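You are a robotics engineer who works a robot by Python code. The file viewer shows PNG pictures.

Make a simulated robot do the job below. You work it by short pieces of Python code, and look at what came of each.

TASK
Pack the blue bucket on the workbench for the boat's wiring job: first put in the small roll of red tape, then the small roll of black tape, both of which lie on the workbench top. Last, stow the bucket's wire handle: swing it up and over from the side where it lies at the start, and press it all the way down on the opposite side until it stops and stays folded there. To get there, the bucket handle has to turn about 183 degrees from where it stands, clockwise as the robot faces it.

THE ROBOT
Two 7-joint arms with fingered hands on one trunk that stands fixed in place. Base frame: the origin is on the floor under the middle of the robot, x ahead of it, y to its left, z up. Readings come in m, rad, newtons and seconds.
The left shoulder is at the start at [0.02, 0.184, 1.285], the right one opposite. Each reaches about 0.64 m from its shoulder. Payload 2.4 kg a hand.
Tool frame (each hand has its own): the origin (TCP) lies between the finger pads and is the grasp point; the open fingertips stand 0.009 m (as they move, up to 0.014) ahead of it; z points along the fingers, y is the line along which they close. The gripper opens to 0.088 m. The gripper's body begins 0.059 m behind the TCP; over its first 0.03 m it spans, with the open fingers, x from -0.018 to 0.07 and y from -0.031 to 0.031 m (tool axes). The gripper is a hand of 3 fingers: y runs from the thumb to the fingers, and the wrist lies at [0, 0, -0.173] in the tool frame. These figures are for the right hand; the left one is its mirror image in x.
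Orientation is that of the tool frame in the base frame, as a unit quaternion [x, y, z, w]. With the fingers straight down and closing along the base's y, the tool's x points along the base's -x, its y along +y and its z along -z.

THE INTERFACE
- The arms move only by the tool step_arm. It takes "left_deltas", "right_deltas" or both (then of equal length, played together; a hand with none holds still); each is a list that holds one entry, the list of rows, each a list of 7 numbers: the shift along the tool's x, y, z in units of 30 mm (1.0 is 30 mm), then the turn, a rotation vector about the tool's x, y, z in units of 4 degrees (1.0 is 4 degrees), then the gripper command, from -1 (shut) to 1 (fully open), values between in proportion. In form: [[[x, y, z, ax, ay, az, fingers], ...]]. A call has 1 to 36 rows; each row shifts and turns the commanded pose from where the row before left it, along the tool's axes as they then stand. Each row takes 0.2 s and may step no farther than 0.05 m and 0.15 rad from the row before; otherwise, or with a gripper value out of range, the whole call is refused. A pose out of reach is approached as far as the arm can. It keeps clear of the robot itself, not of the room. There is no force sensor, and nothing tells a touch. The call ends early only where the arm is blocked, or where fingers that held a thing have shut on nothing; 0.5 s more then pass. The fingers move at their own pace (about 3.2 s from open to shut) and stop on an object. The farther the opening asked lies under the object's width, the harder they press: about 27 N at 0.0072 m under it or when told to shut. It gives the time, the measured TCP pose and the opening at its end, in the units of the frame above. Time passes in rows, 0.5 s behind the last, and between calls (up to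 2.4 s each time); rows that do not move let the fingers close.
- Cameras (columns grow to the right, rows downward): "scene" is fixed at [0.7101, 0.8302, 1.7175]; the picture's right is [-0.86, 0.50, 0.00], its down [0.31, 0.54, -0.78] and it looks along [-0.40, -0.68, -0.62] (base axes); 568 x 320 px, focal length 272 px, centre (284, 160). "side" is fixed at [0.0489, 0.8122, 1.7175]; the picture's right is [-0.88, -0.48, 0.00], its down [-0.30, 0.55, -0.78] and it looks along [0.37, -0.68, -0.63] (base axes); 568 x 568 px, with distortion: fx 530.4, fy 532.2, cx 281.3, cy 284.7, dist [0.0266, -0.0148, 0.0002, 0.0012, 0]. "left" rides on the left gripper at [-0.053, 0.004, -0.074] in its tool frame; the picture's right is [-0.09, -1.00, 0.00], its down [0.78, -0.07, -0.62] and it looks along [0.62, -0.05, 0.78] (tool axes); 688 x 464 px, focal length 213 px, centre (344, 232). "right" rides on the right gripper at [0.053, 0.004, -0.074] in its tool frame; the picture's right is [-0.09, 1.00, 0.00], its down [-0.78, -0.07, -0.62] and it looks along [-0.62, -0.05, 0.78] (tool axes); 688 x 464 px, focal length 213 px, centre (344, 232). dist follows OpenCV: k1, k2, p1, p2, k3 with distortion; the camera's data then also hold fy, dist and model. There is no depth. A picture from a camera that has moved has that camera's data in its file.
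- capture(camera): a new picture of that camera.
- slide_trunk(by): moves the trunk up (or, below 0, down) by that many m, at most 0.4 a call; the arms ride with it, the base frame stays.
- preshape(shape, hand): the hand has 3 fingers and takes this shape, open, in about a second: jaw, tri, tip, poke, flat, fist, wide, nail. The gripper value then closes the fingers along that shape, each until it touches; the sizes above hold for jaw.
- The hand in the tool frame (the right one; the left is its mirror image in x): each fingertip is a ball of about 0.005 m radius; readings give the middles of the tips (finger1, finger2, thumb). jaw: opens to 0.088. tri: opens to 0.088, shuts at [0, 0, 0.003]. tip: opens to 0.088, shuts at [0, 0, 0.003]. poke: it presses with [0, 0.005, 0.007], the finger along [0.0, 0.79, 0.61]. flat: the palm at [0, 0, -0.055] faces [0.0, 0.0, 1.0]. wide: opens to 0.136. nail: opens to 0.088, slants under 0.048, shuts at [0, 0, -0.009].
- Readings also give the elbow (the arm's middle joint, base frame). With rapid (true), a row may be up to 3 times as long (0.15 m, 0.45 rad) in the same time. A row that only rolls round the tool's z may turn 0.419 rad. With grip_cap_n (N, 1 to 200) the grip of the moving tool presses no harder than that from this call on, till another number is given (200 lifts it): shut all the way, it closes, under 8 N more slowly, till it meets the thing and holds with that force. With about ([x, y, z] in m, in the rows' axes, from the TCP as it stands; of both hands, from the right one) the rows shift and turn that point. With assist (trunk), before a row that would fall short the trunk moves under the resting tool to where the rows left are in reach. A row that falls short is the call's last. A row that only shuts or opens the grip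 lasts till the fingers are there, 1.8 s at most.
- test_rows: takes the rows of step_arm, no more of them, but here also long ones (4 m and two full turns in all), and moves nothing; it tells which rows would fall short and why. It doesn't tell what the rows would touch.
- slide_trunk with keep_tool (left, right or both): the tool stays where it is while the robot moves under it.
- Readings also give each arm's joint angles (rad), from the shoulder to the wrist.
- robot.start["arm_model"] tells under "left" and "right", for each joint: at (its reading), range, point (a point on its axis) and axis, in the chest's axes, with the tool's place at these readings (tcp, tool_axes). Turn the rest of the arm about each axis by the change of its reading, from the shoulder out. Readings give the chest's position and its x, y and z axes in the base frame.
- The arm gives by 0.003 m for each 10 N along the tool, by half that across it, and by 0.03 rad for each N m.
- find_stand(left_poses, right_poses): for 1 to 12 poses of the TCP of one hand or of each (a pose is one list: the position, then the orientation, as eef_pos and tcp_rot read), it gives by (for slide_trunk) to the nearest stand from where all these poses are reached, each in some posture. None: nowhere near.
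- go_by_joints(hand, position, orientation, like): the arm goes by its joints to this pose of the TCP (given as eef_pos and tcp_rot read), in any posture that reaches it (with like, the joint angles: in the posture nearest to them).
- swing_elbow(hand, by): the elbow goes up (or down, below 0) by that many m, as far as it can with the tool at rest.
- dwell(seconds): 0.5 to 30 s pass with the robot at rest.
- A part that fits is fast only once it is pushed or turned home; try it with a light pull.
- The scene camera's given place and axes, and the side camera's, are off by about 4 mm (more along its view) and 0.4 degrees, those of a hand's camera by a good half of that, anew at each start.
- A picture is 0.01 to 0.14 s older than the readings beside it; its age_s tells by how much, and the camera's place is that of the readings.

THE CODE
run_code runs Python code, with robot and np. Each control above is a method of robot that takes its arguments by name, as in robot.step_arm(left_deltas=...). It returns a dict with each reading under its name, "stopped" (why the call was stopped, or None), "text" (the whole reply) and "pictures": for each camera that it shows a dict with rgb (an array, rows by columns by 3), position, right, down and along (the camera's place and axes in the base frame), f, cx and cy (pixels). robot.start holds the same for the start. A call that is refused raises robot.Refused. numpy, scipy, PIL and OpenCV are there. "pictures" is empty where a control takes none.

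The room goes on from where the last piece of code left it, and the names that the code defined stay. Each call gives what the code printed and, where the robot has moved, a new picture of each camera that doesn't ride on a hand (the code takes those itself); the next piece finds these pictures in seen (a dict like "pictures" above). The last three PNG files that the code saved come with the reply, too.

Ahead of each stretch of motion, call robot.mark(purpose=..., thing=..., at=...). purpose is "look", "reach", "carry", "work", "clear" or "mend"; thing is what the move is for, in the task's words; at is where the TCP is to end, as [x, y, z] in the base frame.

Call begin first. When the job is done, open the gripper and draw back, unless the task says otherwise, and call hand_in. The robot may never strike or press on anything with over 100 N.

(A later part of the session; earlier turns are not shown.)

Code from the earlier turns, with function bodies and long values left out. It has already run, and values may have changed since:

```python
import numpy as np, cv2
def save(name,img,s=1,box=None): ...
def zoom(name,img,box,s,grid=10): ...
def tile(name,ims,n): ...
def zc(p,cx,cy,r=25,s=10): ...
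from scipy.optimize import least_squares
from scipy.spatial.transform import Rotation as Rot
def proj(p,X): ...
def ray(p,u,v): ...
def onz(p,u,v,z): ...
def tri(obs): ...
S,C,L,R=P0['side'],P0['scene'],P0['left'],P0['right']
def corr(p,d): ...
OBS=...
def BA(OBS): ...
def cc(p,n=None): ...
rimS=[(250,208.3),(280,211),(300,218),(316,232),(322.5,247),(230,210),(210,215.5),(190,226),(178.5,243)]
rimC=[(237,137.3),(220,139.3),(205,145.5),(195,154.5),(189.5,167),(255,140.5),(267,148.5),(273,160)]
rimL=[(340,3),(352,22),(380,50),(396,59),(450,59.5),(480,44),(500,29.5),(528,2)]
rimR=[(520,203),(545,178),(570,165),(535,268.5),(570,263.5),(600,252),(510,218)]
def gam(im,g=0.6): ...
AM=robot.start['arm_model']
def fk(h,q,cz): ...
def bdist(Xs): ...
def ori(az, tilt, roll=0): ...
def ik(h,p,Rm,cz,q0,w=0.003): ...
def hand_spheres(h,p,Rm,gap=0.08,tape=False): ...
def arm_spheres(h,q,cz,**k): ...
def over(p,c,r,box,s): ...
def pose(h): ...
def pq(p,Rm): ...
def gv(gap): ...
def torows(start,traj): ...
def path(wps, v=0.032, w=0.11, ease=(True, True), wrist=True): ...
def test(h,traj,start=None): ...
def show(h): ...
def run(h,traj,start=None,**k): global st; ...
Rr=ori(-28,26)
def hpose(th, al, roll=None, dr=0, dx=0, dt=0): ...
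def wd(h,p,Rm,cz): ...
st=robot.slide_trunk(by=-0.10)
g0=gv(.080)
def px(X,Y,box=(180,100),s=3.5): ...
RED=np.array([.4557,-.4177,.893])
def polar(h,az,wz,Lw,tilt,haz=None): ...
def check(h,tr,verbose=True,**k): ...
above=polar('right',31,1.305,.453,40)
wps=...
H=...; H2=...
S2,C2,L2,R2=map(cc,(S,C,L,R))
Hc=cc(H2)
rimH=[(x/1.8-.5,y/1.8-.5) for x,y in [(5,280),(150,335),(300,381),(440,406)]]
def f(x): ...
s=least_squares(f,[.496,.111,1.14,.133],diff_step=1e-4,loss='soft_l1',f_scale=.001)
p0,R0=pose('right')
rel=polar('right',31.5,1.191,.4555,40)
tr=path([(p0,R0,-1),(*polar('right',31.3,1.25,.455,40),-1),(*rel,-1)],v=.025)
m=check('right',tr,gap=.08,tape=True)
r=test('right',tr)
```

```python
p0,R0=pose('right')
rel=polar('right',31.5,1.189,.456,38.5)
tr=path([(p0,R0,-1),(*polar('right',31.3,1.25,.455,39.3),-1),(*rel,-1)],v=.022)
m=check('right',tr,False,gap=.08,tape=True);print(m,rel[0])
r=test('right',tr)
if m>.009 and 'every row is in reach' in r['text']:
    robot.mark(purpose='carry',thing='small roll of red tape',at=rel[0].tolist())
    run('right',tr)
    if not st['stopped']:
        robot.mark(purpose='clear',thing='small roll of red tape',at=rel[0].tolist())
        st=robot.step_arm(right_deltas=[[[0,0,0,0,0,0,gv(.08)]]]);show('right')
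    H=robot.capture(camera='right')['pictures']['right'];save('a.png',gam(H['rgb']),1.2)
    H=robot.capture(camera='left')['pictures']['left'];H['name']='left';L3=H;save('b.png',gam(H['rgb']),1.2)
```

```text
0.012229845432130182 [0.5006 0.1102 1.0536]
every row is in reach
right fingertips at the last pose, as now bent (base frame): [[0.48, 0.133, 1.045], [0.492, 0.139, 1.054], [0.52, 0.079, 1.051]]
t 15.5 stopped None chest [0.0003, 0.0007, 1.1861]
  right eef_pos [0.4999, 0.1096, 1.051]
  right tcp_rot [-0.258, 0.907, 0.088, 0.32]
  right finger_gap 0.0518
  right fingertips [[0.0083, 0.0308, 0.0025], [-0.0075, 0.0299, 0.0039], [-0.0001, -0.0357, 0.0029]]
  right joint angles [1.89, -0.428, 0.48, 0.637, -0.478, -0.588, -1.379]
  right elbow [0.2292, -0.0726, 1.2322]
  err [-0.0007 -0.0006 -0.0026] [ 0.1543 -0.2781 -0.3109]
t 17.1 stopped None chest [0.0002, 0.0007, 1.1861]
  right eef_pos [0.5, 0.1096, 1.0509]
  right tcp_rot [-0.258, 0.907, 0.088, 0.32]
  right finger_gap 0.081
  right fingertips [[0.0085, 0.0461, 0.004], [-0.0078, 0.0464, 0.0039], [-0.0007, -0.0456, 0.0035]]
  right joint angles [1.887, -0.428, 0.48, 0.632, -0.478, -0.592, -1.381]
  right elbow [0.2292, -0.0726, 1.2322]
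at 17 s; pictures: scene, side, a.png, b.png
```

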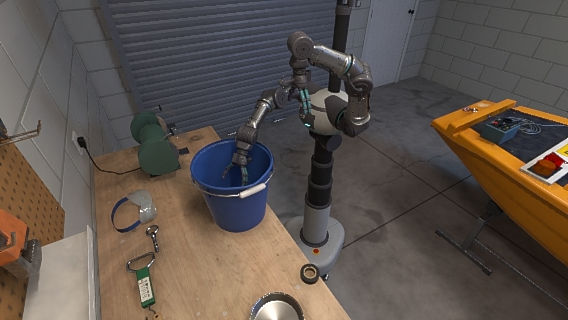

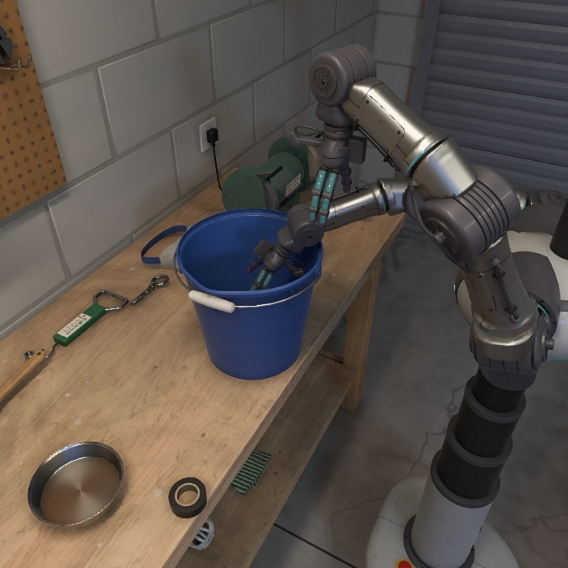

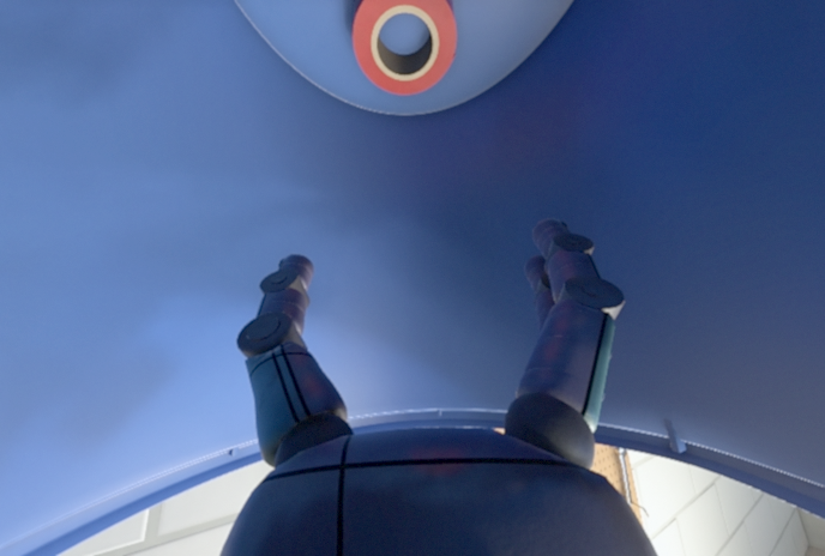

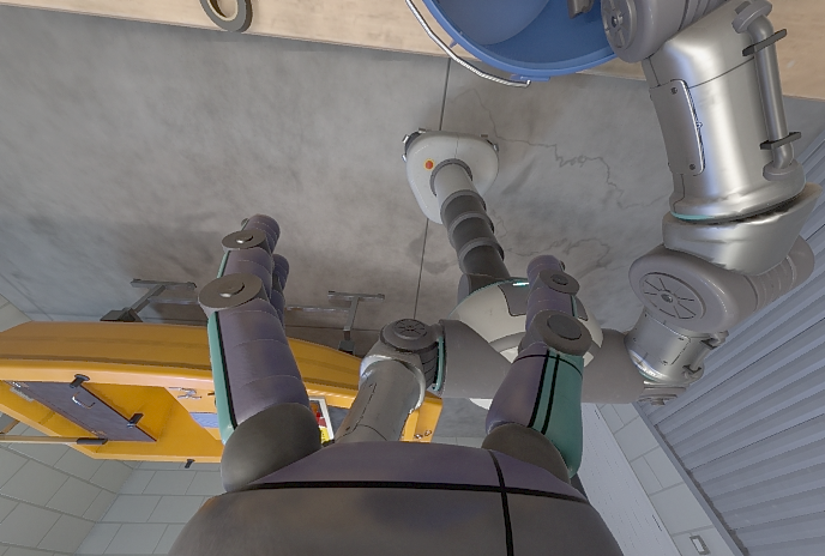

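```python
p0,R0=pose('right')
Rp=ori(25,36);park=np.array([.28,-.34,1.345])+Rp[:,2]*.173
g0=gv(.08)
tr=path([(p0,R0,g0),(*polar('right',31.3,1.25,.455,39.3),g0),(*polar('right',29.5,1.32,.452,40),g0),(*polar('right',16,1.345,.43,39),g0),(park,Rp,g0)],v=.038)
m=check('right',tr,False,gap=.08);print(m,park,len(tr))
r=test('right',tr)
if m>.009 and 'every row is in reach' in r['text']:
    robot.mark(purpose='clear',thing='small roll of red tape',at=park.tolist())
    run('right',tr)
    BLK=np.array([.4073,.4745,.894]);Rb=ori(37,23)
    print(wd('left',BLK,Rb,1.186))
    p0,R0=pose('left')
    pre=BLK-Rb[:,2]*.055
    tr=path([(p0,R0,1),(BLK-Rb[:,2]*.13,Rb,g0),(pre,Rb,g0)],v=.04)
    m=check('left',tr,gap=.088)
    r=test('left',tr)
    if m>.02 and 'every row is in reach' in r['text'] and not st['stopped']:
        robot.mark(purpose='reach',thing='small roll of black tape',at=BLK.tolist())
        run('left',tr)
    H=robot.capture(camera='left')['pictures']['left'];H['name']='left';L4=H
    save('b.png',gam(H['rgb']),1.5)
    zoom('a.png',gam(H['rgb']),(180,100,520,330),3.5)
    H=robot.capture(camera='right')['pictures']['right'];H['name']='right';R4=H
    save('c.png',gam(H['rgb']),1.5)
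```

```text
0.01330464426208726 [ 0.3722 -0.297   1.205 ] 18
every row is in reach
right fingertips at the last pose, as now bent (base frame): [[0.35, -0.259, 1.198], [0.362, -0.253, 1.207], [0.395, -0.34, 1.203]]
t 21.1 stopped None chest [0.0006, 0.0008, 1.1844]
  right eef_pos [0.3736, -0.2992, 1.2049]
  right tcp_rot [-0.206, 0.929, 0.07, 0.3]
  right finger_gap 0.0816
  right fingertips [[0.0085, 0.0461, 0.004], [-0.0078, 0.0464, 0.0039], [-0.0004, -0.047, 0.003]]
  right joint angles [2.96, 1.042, 0.405, 1.681, -0.929, -1.063, -1.728]
  right elbow [0.0661, -0.3863, 1.3066]
  err [ 0.0014 -0.0022 -0.0001] [-0.373   0.1245  0.1158]
0.43701502248554763
[0.2963 0.2119 1.3327] 0.423 clr 0.192 11 [ 2.86  0.36  0.57  1.06  2.64  1.96 -1.26] 0.0
[0.3003 0.2299 1.3141] 0.411 clr 0.174 11 [ 2.89  0.43  0.53  1.19  2.59  1.87 -1.23] 0.0
[0.3066 0.2561 1.2856] 0.393 clr 0.149 11 [ 2.92  0.53  0.47  1.34  2.52  1.74 -1.19] 0.0
[0.313  0.2814 1.2563] 0.379 clr 0.127 11 [ 2.95  0.61  0.4   1.45  2.43  1.62 -1.15] 0.0
[0.3196 0.3059 1.2264] 0.366 clr 0.109 11 [ 2.96  0.68  0.32  1.54  2.35  1.5  -1.11] 0.0
[0.3264 0.3295 1.1958] 0.357 clr 0.1 11 [ 2.96  0.75  0.24  1.61  2.26  1.38 -1.06] 0.0
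[0.3333 0.3521 1.1645] 0.35 clr 0.101 11 [ 2.94  0.81  0.17  1.65  2.17  1.26 -1.01] 0.0
[0.3404 0.3739 1.1326] 0.347 clr 0.113 11 [ 2.91  0.86  0.1   1.67  2.08  1.14 -0.95] 0.0
[0.3476 0.3947 1.1001] 0.348 clr 0.13 14 [ 2.84  0.9   0.05  1.67  1.99  1.02 -0.89] 0.0
[0.3549 0.4145 1.0671] 0.352 clr 0.15 14 [ 2.75  0.93  0.01  1.64  1.92  0.89 -0.82] 0.0
[0.3624 0.4334 1.0335] 0.36 clr 0.171 14 [ 2.62  0.95  0.01  1.59  1.85  0.76 -0.73] 0.0
[0.3698 0.4487 0.9983] 0.372 clr 0.174 0 [ 2.45  0.96  0.04  1.5   1.82  0.65 -0.69] 0.0
[0.3793 0.4557 0.9714] 0.386 clr 0.175 0 [ 2.26  0.95  0.12  1.39  1.86  0.59 -0.73] 0.0
[0.3866 0.4597 0.9536] 0.397 clr 0.176 0 [ 2.13  0.94  0.19  1.3   1.91  0.56 -0.78] 0.0
[0.3901 0.4616 0.9446] 0.403 clr 0.177 0 [ 2.07  0.93  0.23  1.26  1.93  0.54 -0.8 ] 0.0
every row is in reach
left fingertips at the last pose, as now bent (base frame): [[0.367, 0.506, 0.944], [0.355, 0.498, 0.938], [0.42, 0.423, 0.941]]
t 24.6 stopped None chest [0.0007, 0.0008, 1.1844]
  left eef_pos [0.391, 0.4606, 0.9427]
  left tcp_rot [-0.31, 0.93, 0.064, 0.188]
  left finger_gap 0.0808
  left fingertips [[-0.008, 0.0453, 0.0043], [0.0077, 0.0445, 0.004], [-0.0004, -0.046, 0.0034]]
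  left joint angles [1.957, 1.073, 0.545, 1.255, 1.667, 0.702, -0.737]
  left elbow [0.1471, 0.387, 1.211]
  err [ 0.0009 -0.001  -0.0019] [-0.0913  0.0958  0.1487]
at 25 s; pictures: scene, side, b.png, a.png, c.png
```

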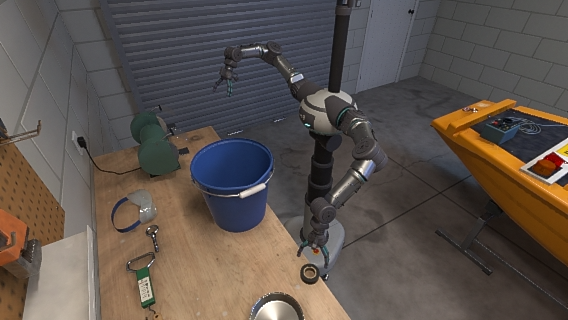

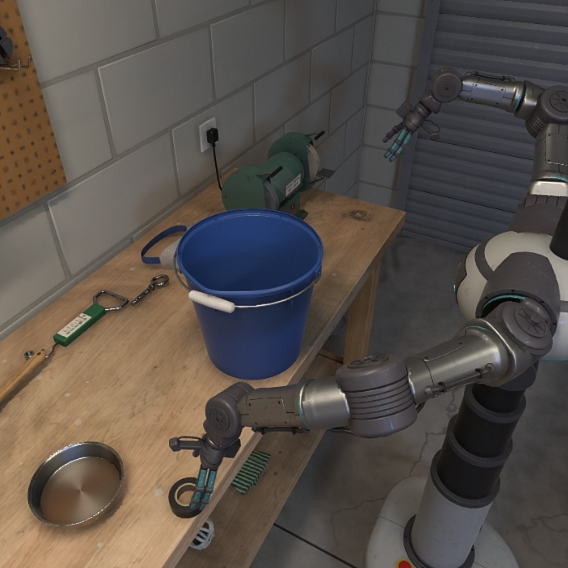

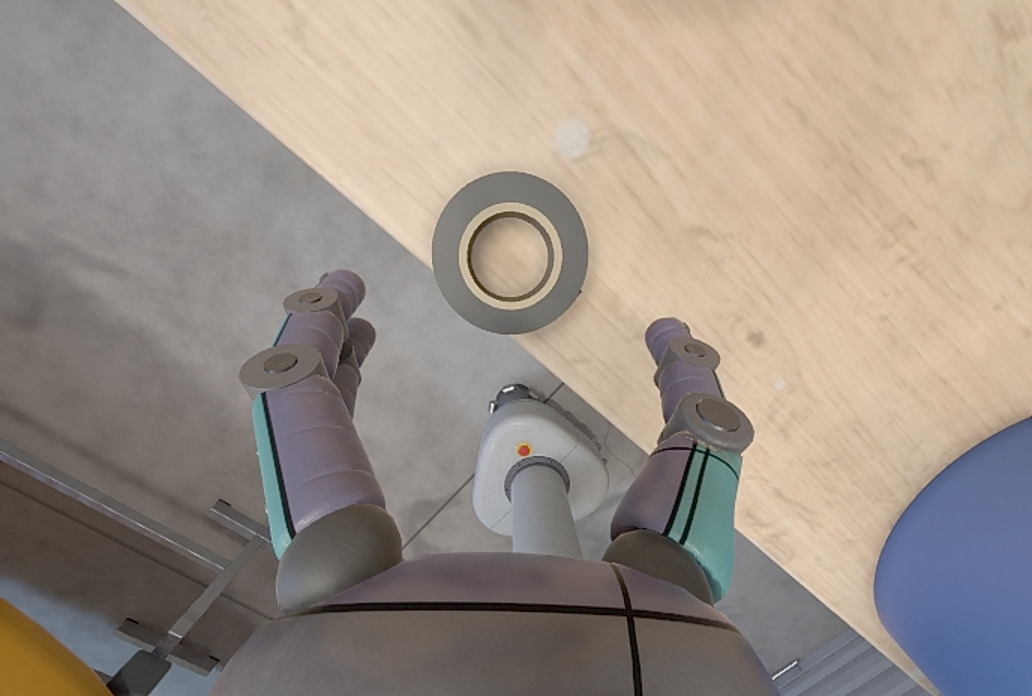

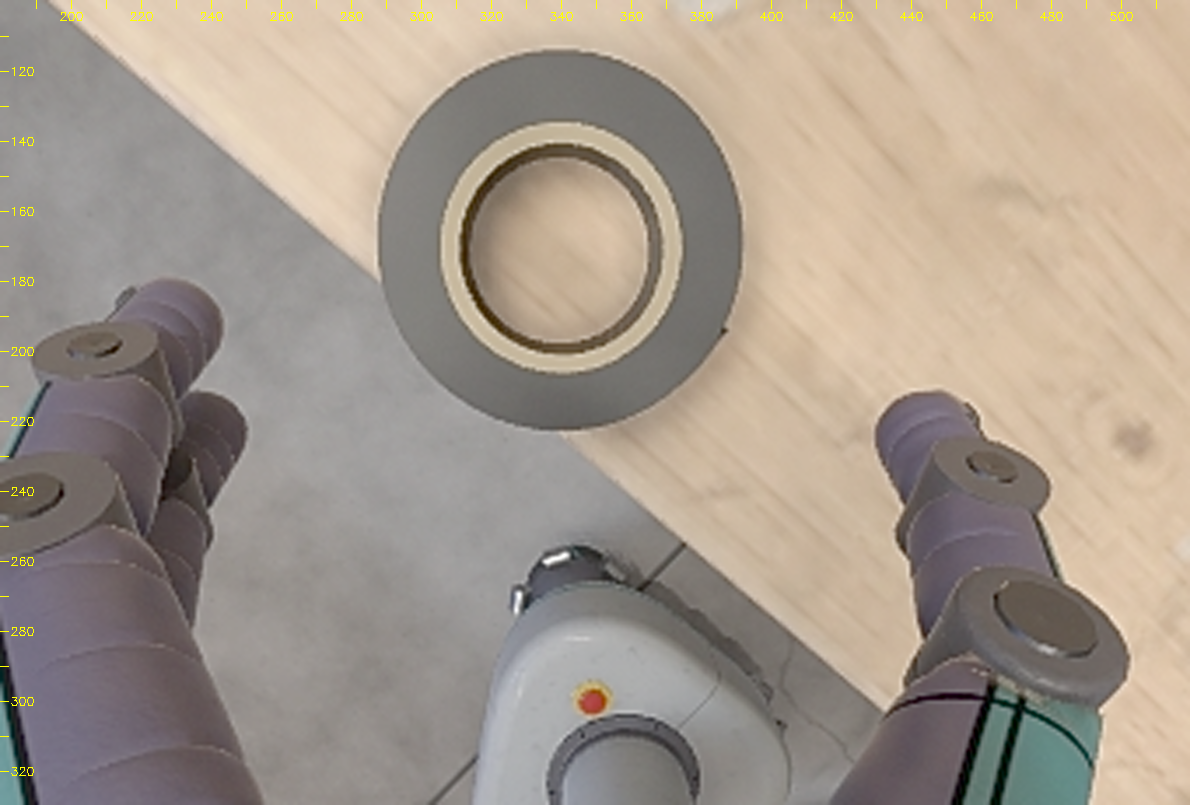

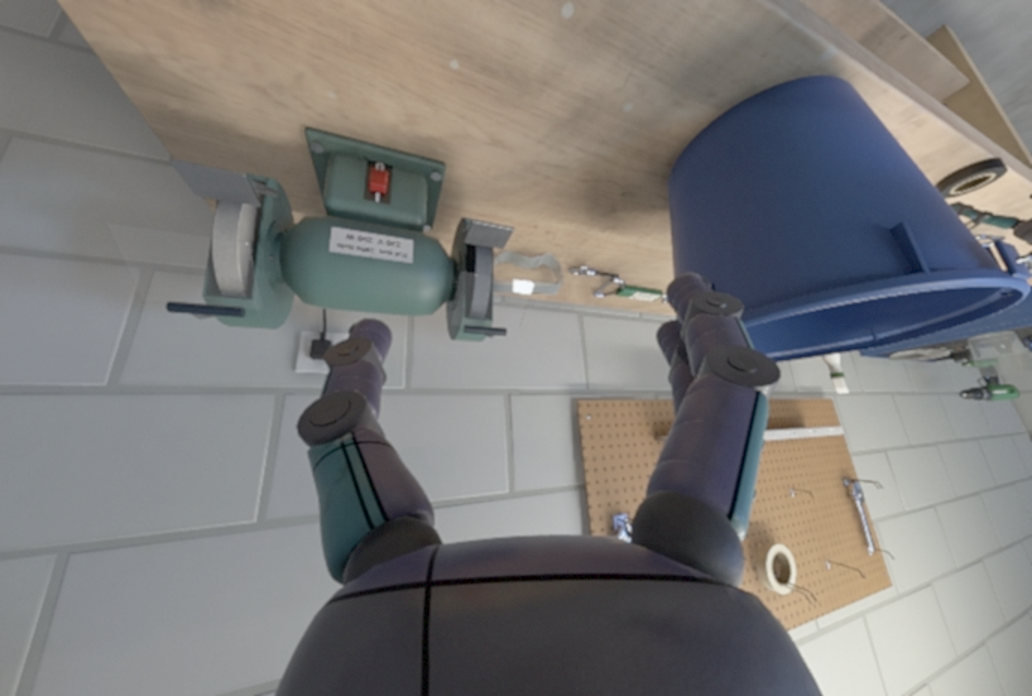

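```python
Hc=cc(L4)
core=[px(440,248),px(684,248),px(561,122),px(563,374)]
outer=[px(378,242),px(743,240),px(560,49),px(563,431)]
for z in (.897,.899,.901):
    a=np.array([onz(Hc,*uv,z) for uv in core]);b=np.array([onz(Hc,*uv,z) for uv in outer])
    s=least_squares(lambda x:np.r_[np.hypot(*(a[:,:2]-x[:2]).T)-x[2],np.hypot(*(b[:,:2]-x[:2]).T)-x[3]],[.41,.47,.02,.03])
    print(z,s.x,proj(Hc,[*s.x[:2],z]))
OBS['black'].append((L4,*proj(Hc,[*s.x[:2],z])[0]))
OBS['spot2']=[(L4,573/1.5-.5,139/1.5-.5),(C,297.2,286.3)]
OBS['spot'].append((R4,567.5/1.5-.5,10/1.5-.5))
D,X=BA(OBS);print(X,D)
```

```text
0.897 [0.4057 0.4746 0.0213 0.032 ] [[340.1566 171.7914]]
0.899 [0.4057 0.4747 0.021  0.0315] [[340.1566 171.7914]]
0.901 [0.4057 0.4747 0.0206 0.031 ] [[340.1566 171.7914]]
rms 0.3035418776124796
{'red': array([ 0.4554, -0.4188,  0.8986]), 'black': array([0.4067, 0.4737, 0.8984]), 'gn': array([0.4467, 0.2534, 1.1195]), 'gf': array([0.5264, 0.2587, 1.1192]), 'piv': array([0.3536, 0.1015, 1.1259]), 'corner': array([ 0.3792, -0.5913,  0.8834]), 'knot': array([ 0.497 , -0.5098,  0.8794]), 'spot': array([ 0.4432, -0.2068,  0.8786]), 'spot2': array([0.4599, 0.4858, 0.8804])} {'side': array([ 0.0006,  0.0048,  0.0007, -0.0002,  0.0002,  0.0008]), 'scene': array([ 0.0041,  0.0002,  0.0015, -0.0002, -0.0006,  0.0005]), 'left': array([-0.0001,  0.002 , -0.0004,  0.002 , -0.001 ,  0.0003]), 'right': array([ 0.0015,  0.0016, -0.0042, -0.001 , -0.002 , -0.0008])}
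at 25 s; pictures: none, as the robot has not moved
```

```python
BLK=np.array([.4058,.4728,.893])
robot.mark(purpose='reach',thing='small roll of black tape',at=BLK.tolist())
p0,R0=pose('left')
tr=path([(p0,R0,g0),(BLK,Rb,g0)],v=.022)
tr+=[(BLK,Rb,-1)]
run('left',tr,grip_cap_n=12)
H=robot.capture(camera='left')['pictures']['left'];H['name']='left'
zoom('a.png',gam(H['rgb']),(180,100,520,330),3)
```

```text
t 28.0 stopped None chest [0.0008, 0.0008, 1.1844]
  left eef_pos [0.4036, 0.473, 0.8948]
  left tcp_rot [-0.31, 0.93, 0.064, 0.188]
  left finger_gap 0.0535
  left fingertips [[-0.0077, 0.0312, 0.0041], [0.0078, 0.0311, 0.0044], [-0.0003, -0.0338, 0.0035]]
  left joint angles [1.623, 0.955, 0.684, 0.948, 1.885, 0.592, -0.935]
  left elbow [0.1696, 0.3705, 1.1766]
  err [-0.0022  0.0002  0.0018] [-0.0913  0.0958  0.1487]
at 28 s; pictures: scene, side, a.png
```

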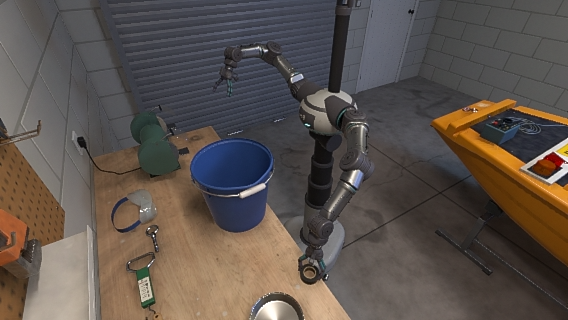

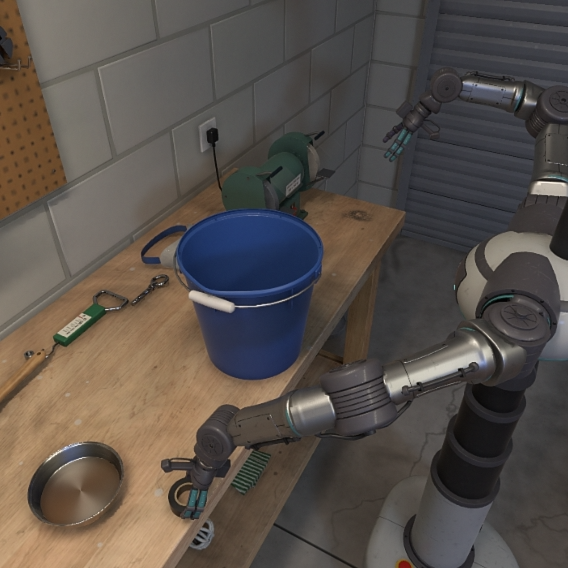

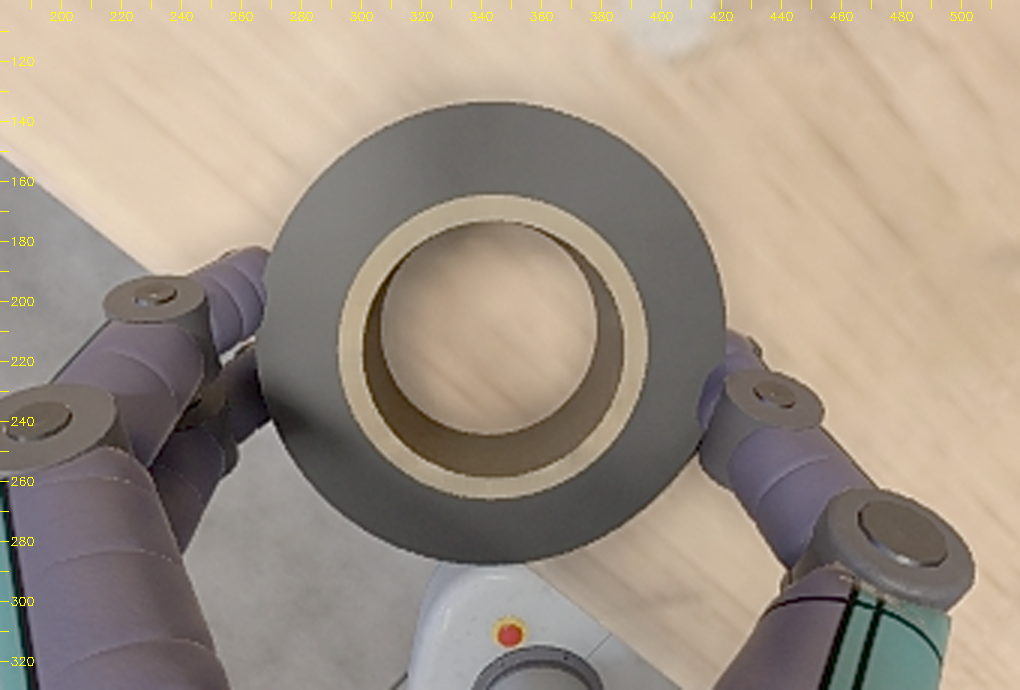

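```python
CMD={'left':(np.array([.4048,.4732,.8942]),Rb)}
def go(h,tr,**k):
    run(h,tr,start=CMD[h],**k)
    CMD[h]=pose(h) if st['stopped'] else (tr[-1][0],tr[-1][1])
BC=np.array([.4955,.109])
p0,R0=CMD['left']
above=(np.array([.478,.125,1.185]),ori(-6,20))
wps=[(p0,R0,-1),(p0+[0,-.002,.05],R0,-1),(np.array([.44,.39,1.15]),ori(24,23),-1),(np.array([.468,.27,1.20]),ori(10,22),-1),(*above,-1)]
tr=path(wps,v=.036)
m=check('left',tr,gap=.06,tape=True)
r=test('left',tr,CMD['left'])
if m>.015 and 'every row is in reach' in r['text']:
    robot.mark(purpose='carry',thing='small roll of black tape',at=[.46,.112,1.0])
    go('left',tr)
    H=robot.capture(camera='left')['pictures']['left'];H['name']='left';L5=H
    save('a.png',gam(H['rgb']),2)
```

```text
[0.4048 0.4731 0.9055] 0.43 clr 0.189 23 [ 1.67  0.97  0.67  0.98  1.86  0.62 -0.92] 0.0
[0.4048 0.4722 0.9281] 0.424 clr 0.184 0 [ 1.78  1.    0.64  1.05  1.82  0.67 -0.89] 0.0
[0.4058 0.4687 0.9617] 0.417 clr 0.177 0 [ 1.92  1.04  0.62  1.13  1.77  0.76 -0.89] 0.0
[0.4089 0.4619 0.9948] 0.411 clr 0.171 0 [ 2.04  1.06  0.62  1.18  1.75  0.86 -0.91] 0.0
[0.4132 0.453  1.0272] 0.409 clr 0.168 0 [ 2.14  1.05  0.63  1.2   1.75  0.95 -0.94] 0.0
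[0.4184 0.4421 1.0589] 0.408 clr 0.163 4 [ 2.21  1.03  0.65  1.21  1.77  1.04 -0.97] 0.0
[0.4243 0.429  1.0896] 0.41 clr 0.15 4 [ 2.27  0.99  0.68  1.19  1.8   1.11 -1.  ] 0.0
[0.431  0.4134 1.1189] 0.414 clr 0.132 14 [ 2.3   0.93  0.71  1.16  1.83  1.19 -1.03] 0.0
[0.4385 0.3941 1.1456] 0.418 clr 0.112 11 [ 2.32  0.87  0.75  1.11  1.88  1.25 -1.06] 0.0
[0.4464 0.3684 1.1662] 0.422 clr 0.088 11 [ 2.33  0.8   0.79  1.07  1.92  1.3  -1.1 ] 0.0
[0.454  0.3395 1.1822] 0.425 clr 0.066 11 [ 2.32  0.72  0.82  1.04  1.96  1.33 -1.12] 0.0
[0.4611 0.3086 1.194 ] 0.428 clr 0.049 15 [ 2.31  0.65  0.86  1.01  1.99  1.36 -1.12] 0.0
[0.4671 0.2759 1.1999] 0.429 clr 0.031 15 [ 2.3   0.58  0.89  1.    2.02  1.37 -1.13] 0.0
[0.4712 0.2422 1.1995] 0.429 clr 0.021 15 [ 2.28  0.51  0.92  1.    2.04  1.37 -1.12] 0.0
[0.4744 0.2085 1.198 ] 0.43 clr 0.028 15 [ 2.26  0.44  0.95  0.99  2.07  1.36 -1.12] 0.0
[0.4766 0.1748 1.1947] 0.432 clr 0.047 9 [ 2.23  0.37  0.98  0.97  2.09  1.36 -1.13] 0.0
[0.4776 0.1498 1.1907] 0.433 clr 0.06 9 [ 2.21  0.32  1.    0.95  2.1   1.35 -1.13] 0.0
[0.4779 0.1332 1.1871] 0.434 clr 0.071 9 [ 2.2   0.28  1.01  0.94  2.11  1.35 -1.13] 0.0
[0.478 0.125 1.185] 0.434 clr 0.077 9 [ 2.19  0.26  1.02  0.93  2.11  1.35 -1.13] 0.0
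every row is in reach
left fingertips at the last pose, as now bent (base frame): [[0.489, 0.156, 1.184], [0.474, 0.158, 1.179], [0.475, 0.092, 1.182]]
t 32.3 stopped None chest [0.0009, 0.0007, 1.1844]
  left eef_pos [0.4784, 0.1257, 1.1853]
  left tcp_rot [0.05, 0.983, -0.01, 0.175]
  left finger_gap 0.0514
  left fingertips [[-0.0081, 0.0311, 0.0032], [0.0082, 0.0311, 0.0032], [0.0003, -0.0349, 0.0031]]
  left joint angles [2.183, 0.272, 1.04, 0.942, 2.086, 1.351, -1.121]
  left elbow [0.2204, 0.2242, 1.3089]
  err [0.0004 0.0007 0.0003] [ 0.0633 -0.1953 -0.1875]
at 32 s; pictures: scene, side, a.png
```

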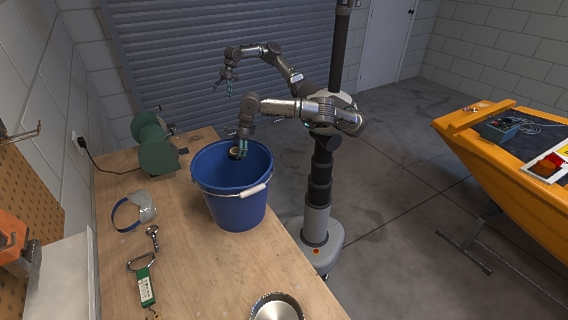

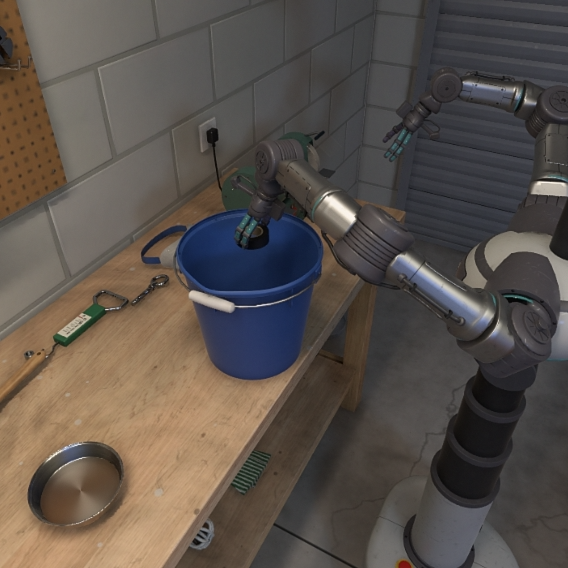

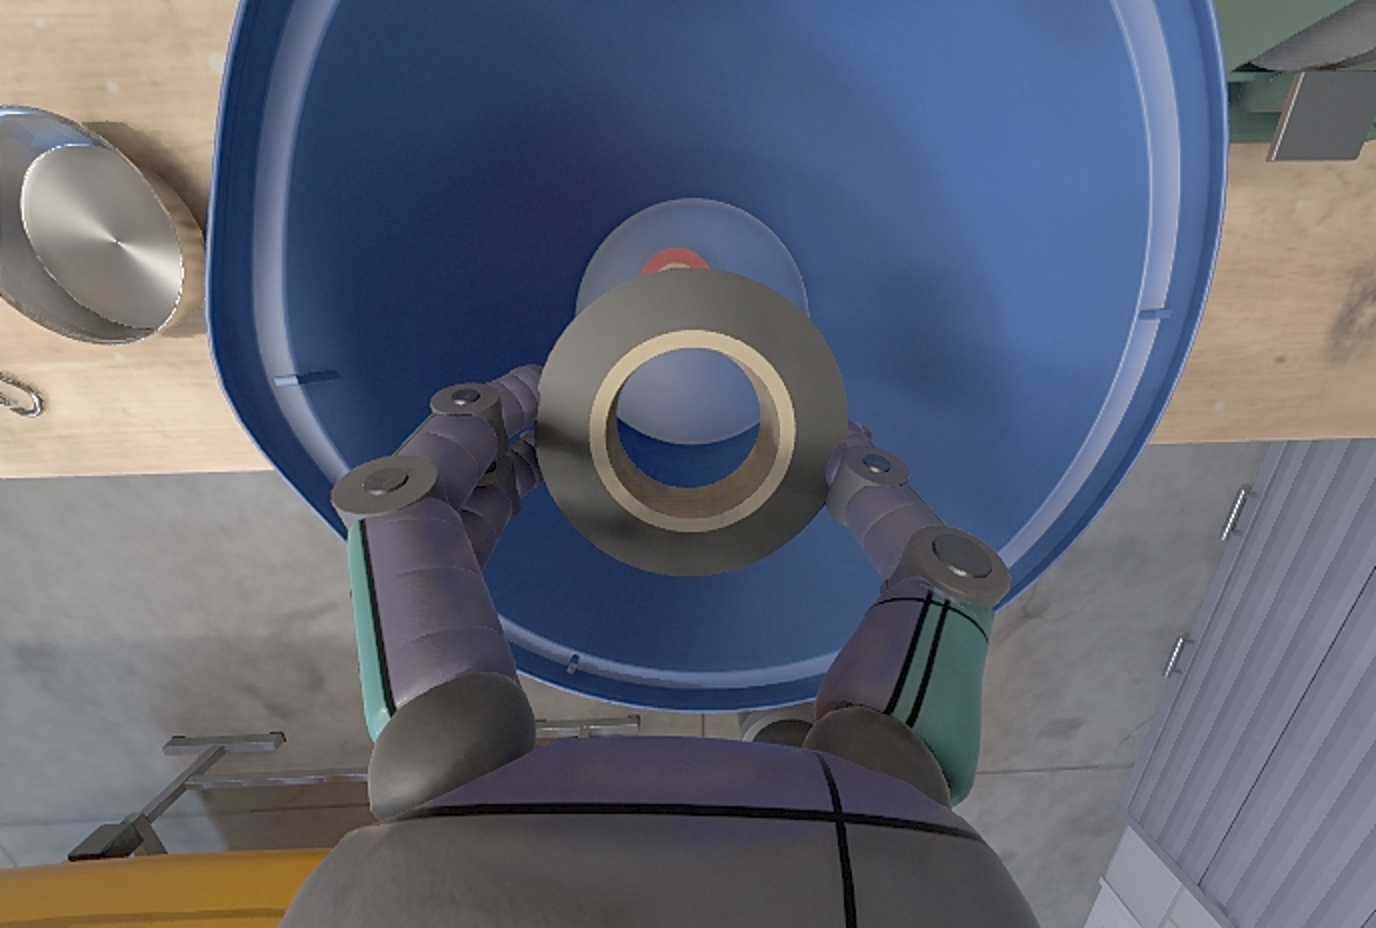

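```python
Hc=cc(L5)
pts=[(238,3),(221,100),(211,200),(206,290),(211,360),(232,410),(272,468),(340,540),(540,682),(620,703),(700,712),(800,706),(1020,592),(1100,513),(1152,442),(1200,330),(1225,200),(1228,120),(1217,5)]
for z in (1.139,1.141,1.143):
    Q=np.array([onz(Hc,x/2-.5,y/2-.5,z) for x,y in pts]);k=[0]+list(range(7,len(Q)))
    s=least_squares(lambda x:np.hypot(*(Q[k,:2]-x[:2]).T)-x[2],[.5,.11,.137]);print(z,s.x,s.fun)
print(np.c_[np.degrees(np.arctan2(*(Q[:,:2]-s.x[:2]).T[::-1])),np.hypot(*(Q[:,:2]-s.x[:2]).T)])
print('red',onz(Hc,676/2,287/2,.902))
q0=np.array(st['left_joint angles']);cz=st['chest position'][2]
def ik_el(h,p,Rm,cz,q0,ez):
    rg=np.array(AM[h]['range'])
    def f(q):
        a,b,pts=fk(h,q,cz)
        return np.concatenate([a-p,0.2*Rot.from_matrix(b.T@Rm).as_rotvec(),[.05*(pts[3][2]-ez)],.0005*(q-q0)])
    return least_squares(f,q0,bounds=(rg[:,0],rg[:,1])).x
for tilt in (5,10,15):
  for x in (.445,.46,.475):
    out=[]
    for mode in (0,1):
        for z in np.arange(.98,1.05,.005):
            p=np.array([x,.108,z]);Rm=ori(-9,tilt)
            q=ik('left',p,Rm,cz,q0)[0] if mode==0 else ik_el('left',p,Rm,cz,q0,1.4)
            c,r=arm_spheres('left',q,cz,tape=True)
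            if (bdist(c)-r).min()>.009: out.append(round(z,3));break
    print(tilt,x,out,round(wd('left',p,Rm,cz),3))
```

```text
1.139 [0.4963 0.1083 0.1435] [-0.0011  0.0015  0.0003 -0.0009 -0.0006  0.0011 -0.0017 -0.0003  0.0012
  0.0006 -0.0002 -0.0002  0.0004]
1.141 [0.4964 0.1086 0.1413] [-0.0011  0.0015  0.0003 -0.0009 -0.0006  0.001  -0.0017 -0.0003  0.0012
  0.0006 -0.0002 -0.0002  0.0004]
1.143 [0.4966 0.1089 0.1391] [-0.0011  0.0015  0.0003 -0.0008 -0.0006  0.001  -0.0017 -0.0003  0.0011
  0.0006 -0.0002 -0.0002  0.0004]
[[  55.5052    0.1381]
 [  64.1025    0.1378]
 [  73.6192    0.1396]
 [  82.7258    0.144 ]
 [  90.0251    0.1482]
 [  95.5815    0.1481]
 [ 102.9515    0.1455]
 [ 114.3315    0.1406]
 [ 149.359     0.1394]
 [ 162.3921    0.1383]
 [ 175.5007    0.1385]
 [-168.1674    0.1402]
 [-129.5697    0.1375]
 [-114.1593    0.1388]
 [-103.1751    0.1403]
 [ -88.9622    0.1398]
 [ -74.7988    0.139 ]
 [ -66.8682    0.1389]
 [ -56.1782    0.1395]]
red [0.5305 0.1223 0.902 ]
5 0.445 [np.float64(1.0), np.float64(0.99)] 0.417
5 0.46 [np.float64(1.005), np.float64(0.99)] 0.432
5 0.475 [np.float64(1.01), np.float64(0.995)] 0.447
10 0.445 [np.float64(1.005), np.float64(1.005)] 0.402
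10 0.46 [np.float64(1.005), np.float64(0.99)] 0.417
10 0.475 [np.float64(1.005), np.float64(0.99)] 0.432
15 0.445 [np.float64(1.05), np.float64(1.05)] 0.388
15 0.46 [np.float64(1.01), np.float64(1.0)] 0.402
15 0.475 [np.float64(1.005), np.float64(0.995)] 0.417
at 32 s; pictures: none, as the robot has not moved
```

```python
BC=np.array([.4962,.109])
p0,R0=CMD['left']
rel=(np.array([.463,.105,1.006]),ori(-9,12))
tr=path([(p0,R0,-1),(*rel,-1)],v=.024)
m=check('left',tr,gap=.08,tape=True)
r=test('left',tr,CMD['left'])
if m>.008 and 'every row is in reach' in r['text']:
    robot.mark(purpose='carry',thing='small roll of black tape',at=rel[0].tolist())
    go('left',tr)
    c,r_=arm_spheres('left',st['left_joint angles'],st['chest position'][2]);print('clear',(bdist(c)-r_).min())
    if not st['stopped']:
        robot.mark(purpose='clear',thing='small roll of black tape',at=rel[0].tolist())
        st=robot.step_arm(left_deltas=[[[0,0,0,0,0,0,gv(.076)]]]);show('left')
    H=robot.capture(camera='left')['pictures']['left'];H['name']='left';save('b.png',gam(H['rgb']),1.3)
```

```text
[0.4774 0.1242 1.178 ] 0.432 clr 0.066 9 [ 2.17  0.27  1.04  0.96  2.08  1.34 -1.12] 0.0
[0.4763 0.1226 1.1639] 0.429 clr 0.062 9 [ 2.16  0.29  1.03  1.    2.07  1.31 -1.09] 0.0
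[0.4746 0.1202 1.1429] 0.423 clr 0.057 9 [ 2.13  0.3   1.01  1.06  2.06  1.26 -1.07] 0.0
[0.4728 0.1178 1.1218] 0.419 clr 0.055 9 [ 2.1   0.3   1.    1.1   2.05  1.22 -1.04] 0.0
[0.4711 0.1155 1.1008] 0.416 clr 0.046 7 [ 2.07  0.31  0.98  1.13  2.03  1.18 -1.02] 0.0
[0.4693 0.1131 1.0797] 0.414 clr 0.039 7 [ 2.03  0.3   0.97  1.15  2.02  1.15 -1.01] 0.0
[0.4675 0.1108 1.0586] 0.413 clr 0.033 7 [ 1.99  0.3   0.95  1.17  2.    1.11 -1.  ] 0.0
[0.4657 0.1085 1.0376] 0.413 clr 0.028 8 [ 1.95  0.29  0.94  1.17  1.99  1.08 -0.99] 0.0
[0.4644 0.1067 1.0218] 0.413 clr 0.024 23 [ 1.91  0.28  0.93  1.16  1.98  1.06 -0.99] 0.0
[0.4635 0.1056 1.0113] 0.414 clr 0.016 23 [ 1.89  0.27  0.93  1.16  1.98  1.04 -0.99] 0.0
[0.463 0.105 1.006] 0.414 clr 0.012 23 [ 1.87  0.27  0.92  1.15  1.98  1.03 -0.99] 0.0
every row is in reach
left fingertips at the last pose, as now bent (base frame): [[0.476, 0.135, 1.005], [0.46, 0.138, 1.002], [0.458, 0.072, 1.003]]
t 34.9 stopped None chest [0.0009, 0.0006, 1.1845]
  left eef_pos [0.4626, 0.1067, 1.0058]
  left tcp_rot [0.077, 0.991, -0.007, 0.109]
  left finger_gap 0.0514
  left fingertips [[-0.0081, 0.0311, 0.0032], [0.0082, 0.0311, 0.0032], [0.0003, -0.0349, 0.0031]]
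  left joint angles [1.892, 0.269, 0.897, 1.175, 1.984, 1.011, -0.976]
  left elbow [0.2498, 0.233, 1.2434]
  err [-0.0004  0.0017 -0.0002] [-0.1912 -0.5403 -0.094 ]
clear 0.011674754585391231
t 36.5 stopped None chest [0.0008, 0.0007, 1.1845]
  left eef_pos [0.4624, 0.106, 1.0064]
  left tcp_rot [0.077, 0.991, -0.005, 0.105]
  left finger_gap 0.0757
  left fingertips [[-0.0083, 0.043, 0.0039], [0.0086, 0.043, 0.0044], [0.0001, -0.0452, 0.0036]]
  left joint angles [1.89, 0.265, 0.899, 1.166, 1.99, 1.023, -0.983]
  left elbow [0.2499, 0.2268, 1.243]
at 37 s; pictures: scene, side, b.png
```

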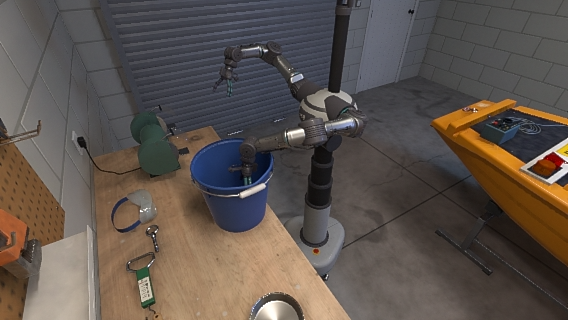

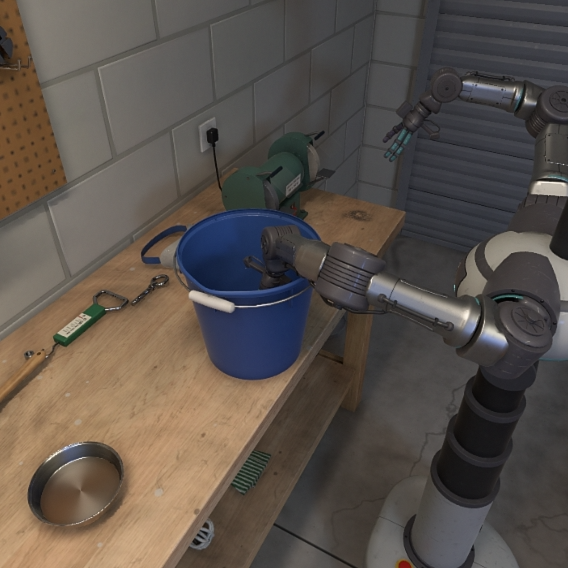

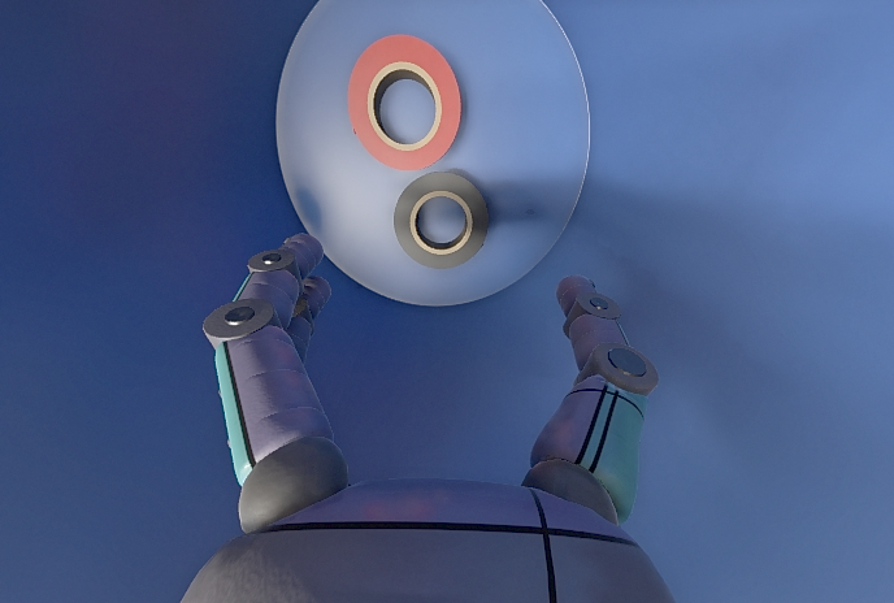

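```python
S2,C2,L2,R2=map(cc,(S,C,L,R))
wS=[px(x,y,(150,190),5) for x,y in [(440,583),(540,580),(650,555),(740,519),(810,477),(195,495),(160,462),(135,420),(123,360)]]
wC=[px(x,y,(175,125),8) for x,y in [(490,564),(410,568),(330,561),(265,541),(200,511),(160,478),(735,455),(775,400)]]
wL=[px(x,y,(320,0),5) for x,y in [(62,3),(108,95),(170,183),(250,262),(330,314),(420,342),(470,346)]]
wR=[px(x,y,(450,100),5) for x,y in [(840,238),(920,243),(980,264)]]
wL3=[px(x,y,(0,0),1.2) for x,y in [(409,1),(428,29),(452,55),(480,73),(507,82)]]
def hm(x,th): return Rot.from_euler('z',x[3],degrees=True)*Rot.from_euler('x',th,degrees=True)
def f(x):
    # cx,cy,cz,yaw,th,a,b,grip radius
    M=hm(x,x[4]).as_matrix();r=[]
    for p,pts in ((S2,wS),(C2,wC),(L2,wL),(R2,wR),(cc(L3),wL3)):
        for u,v in pts:
            d=ray(p,u,v);t=(x[:3]-p['position'])@M[:,2]/(d@M[:,2]);q=M.T@(p['position']+t*d-x[:3])
            r.append((np.hypot(q[0]/x[5],q[1]/x[6])-1)*.146)
    r+=list(x[:3]+M@[-.04,x[7],0]-X['gn'])+list(x[:3]+M@[.04,x[7],0]-X['gf'])+list((M.T@(X['piv']-x[:3]))[1:])+list(x[:2]-[.4962,.109])
    return np.array(r)
s=least_squares(f,[.496,.109,1.126,3.3,-2,.146,.15,.147],x_scale=[.001]*3+[1,1]+[.001]*3);print(s.x,s.fun*1000)
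hx=s.x
# grip diameter
g=(X['gn']+X['gf'])/2
for p,w in ((S2,(520-385)/11*np.cos(np.radians(17))),(C2,(1225-1090)/20*np.cos(np.radians(24)))):
    print(w*((g-p['position'])@p['along'])/p['f'])
zoom('a.png',gam(R4['rgb']),(440,120,688,260),5)
zoom('b.png',gam(L3['rgb']),(320,0,520,100),6)
```

```text
[ 0.4952  0.1089  1.1245  3.2837 -2.6597  0.1448  0.1465  0.1475] [ 0.8014  0.6303 -0.5274  0.1964  2.4108 -1.1532 -0.4948 -0.5451 -0.5138
  1.0241  0.4273  0.699  -0.5141  0.2572  0.0355  2.0728  1.0946 -1.6481
 -1.1014 -0.8073 -0.2719  0.5674  0.5159  0.0574 -0.2598 -0.5269 -0.4098
 -1.144  -0.9615 -0.13    0.0256  0.0231  0.1141  0.2671 -1.9017  0.3016
 -0.4058 -1.5919  0.6343  1.4739 -1.0215 -0.0675]
0.02029974900618654
0.019228710933024362
at 37 s; pictures: a.png, b.png
```

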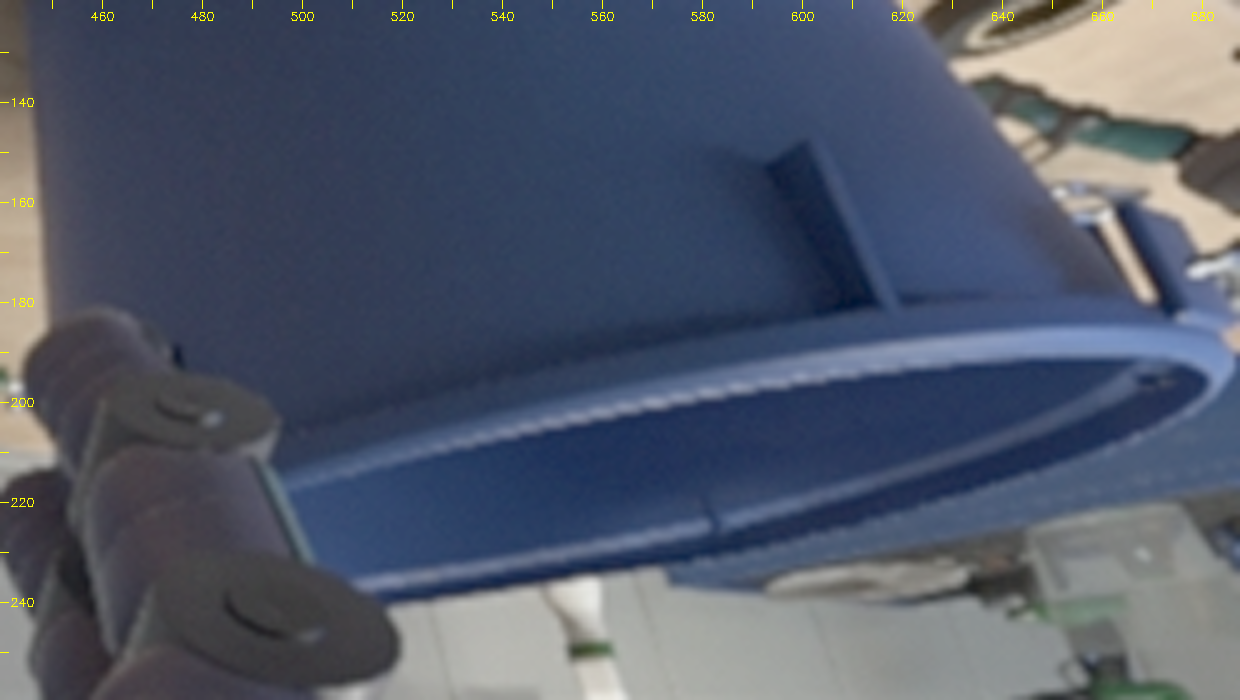

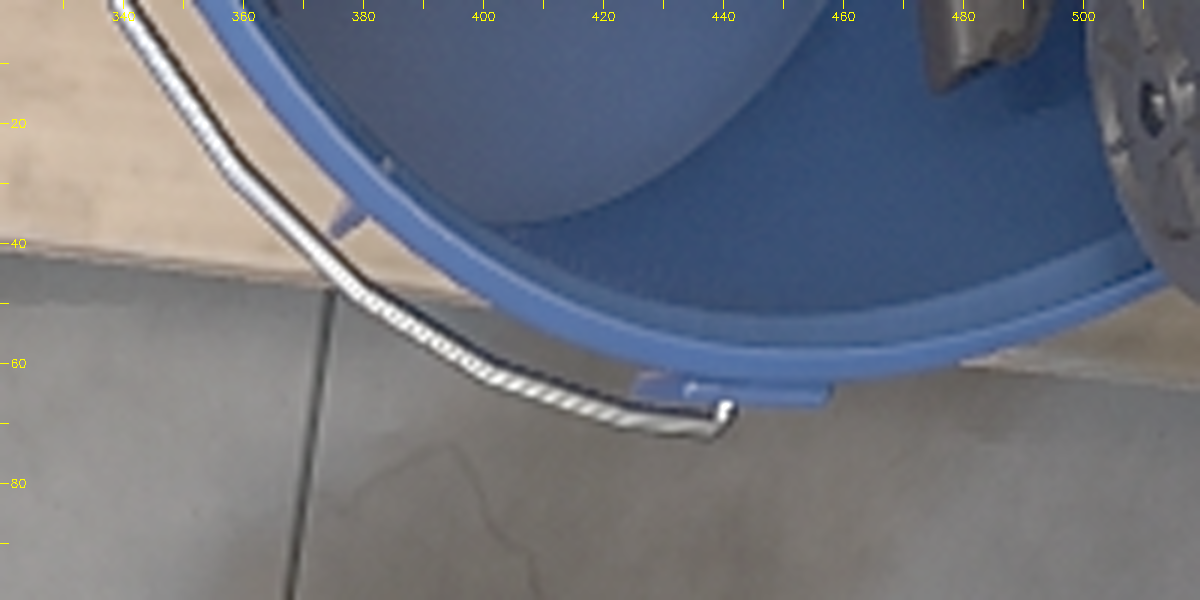

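```python
HC=np.array([.4955,.109,1.125]);yaw=3.3;HR=.1475;TH0=-2.3
cz=st['chest position'][2];q0=np.array(st['left_joint angles']);rg=np.array(AM['left']['range'])
def best_j2(p,Rm,cz):
    lo=rg[:,0].copy();lo[1]=-1.2
    def f(q):
        a,b,pts=fk('left',q,cz)
        return np.concatenate([a-p,0.2*Rot.from_matrix(b.T@Rm).as_rotvec(),[.004*(q[1]-1)],.0002*(q-q0)])
    s=least_squares(f,q0,bounds=(lo,rg[:,1]));return s.x,np.linalg.norm(s.fun[:6])
for al in (40,50,60,70):
    for roll in (80,100,120,140,160):
        p,Rm=hpose(181,al,roll,dx=-.024,dr=.012)
        q,e=best_j2(p,Rm,cz);print(al,roll,round(wd('left',p,Rm,cz),3),q.round(2),round(e,4))
```

```text
40 80 0.417 [ 1.77 -0.01  1.57  1.12  1.14  1.27 -0.23] 0.0001
40 100 0.445 [ 1.77 -0.26  1.56  0.79  1.05  1.47 -0.52] 0.0002
40 120 0.472 [ 1.72 -0.59  1.55  0.25  0.86  1.51 -0.89] 0.007
40 140 0.495 [ 1.64 -0.65  1.53  0.23  0.61  1.61 -1.05] 0.0243
40 160 0.512 [ 1.54 -0.69  1.5   0.23  0.32  1.68 -1.24] 0.0371
50 80 0.4 [ 1.72  0.02  1.57  1.29  0.87  1.3  -0.06] 0.0001
50 100 0.424 [ 1.72 -0.16  1.56  1.05  0.83  1.48 -0.36] 0.0001
50 120 0.448 [ 1.68 -0.37  1.56  0.74  0.69  1.6  -0.68] 0.0002
50 140 0.468 [ 1.6  -0.65  1.54  0.26  0.48  1.54 -1.02] 0.004
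50 160 0.483 [ 1.51 -0.69  1.52  0.24  0.22  1.59 -1.23] 0.0154
60 80 0.387 [1.65 0.03 1.57 1.39 0.61 1.36 0.07] 0.0001
60 100 0.406 [ 1.65 -0.11  1.56  1.23  0.59  1.51 -0.25] 0.0001
60 120 0.426 [ 1.62 -0.25  1.56  1.04  0.5   1.62 -0.57] 0.0002
60 140 0.442 [ 1.55 -0.38  1.56  0.83  0.32  1.67 -0.89] 0.0002
60 160 0.455 [ 1.47 -0.5   1.56  0.61  0.1   1.66 -1.2 ] 0.0004
70 80 0.379 [1.56 0.02 1.57 1.45 0.34 1.43 0.14] 0.0001
70 100 0.393 [ 1.56 -0.07  1.56  1.34  0.34  1.53 -0.19] 0.0001
70 120 0.407 [ 1.54 -0.16  1.56  1.22  0.27  1.61 -0.53] 0.0001
70 140 0.419 [ 1.5  -0.24  1.56  1.11  0.16  1.66 -0.86] 0.0001
70 160 0.428 [ 1.44 -0.29  1.56  1.01  0.    1.69 -1.18] 0.0002
at 37 s; pictures: none, as the robot has not moved
```

```python
camT=dict(position=np.array([-.053,.004,-.074]),right=np.array([-.087,-.996,0]),down=np.array([.781,-.068,-.621]),along=np.array([.618,-.054,.784]),f=212.6,cx=344,cy=232)
def onx(u,v,x):
    d=ray(camT,u,v);return camT['position']+d*(x-camT['position'][0])/d[0]
print('tip .031',onx(233,199,-.0145),onx(192.5,241.5,-.0155),'thumb .035',onx(438.5,232,-.007),onx(481,279,-.008))
print('tip .045',onx(310/1.5,299/1.5,-.0145),onx(281/1.5,365/1.5,-.0155),'thumb .046',onx(694/1.5,351/1.5,-.007),onx(716/1.5,416/1.5,-.008))
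print('base',onx(340/1.5,560/1.5,-.008),onx(668/1.5,580/1.5,0))
```

```text
tip .031 [-0.0145  0.0376 -0.0118] [-0.0155  0.038  -0.0345] thumb .035 [-0.007  -0.0355 -0.012 ] [-0.008  -0.0396 -0.0346]
tip .045 [-0.0145  0.0454 -0.0132] [-0.0155  0.0388 -0.0353] thumb .046 [-0.007  -0.0448 -0.0122] [-0.008  -0.0388 -0.034 ]
base [-0.008  0.021 -0.06 ] [ 0.     -0.0228 -0.0587]
at 37 s; pictures: none, as the robot has not moved
```

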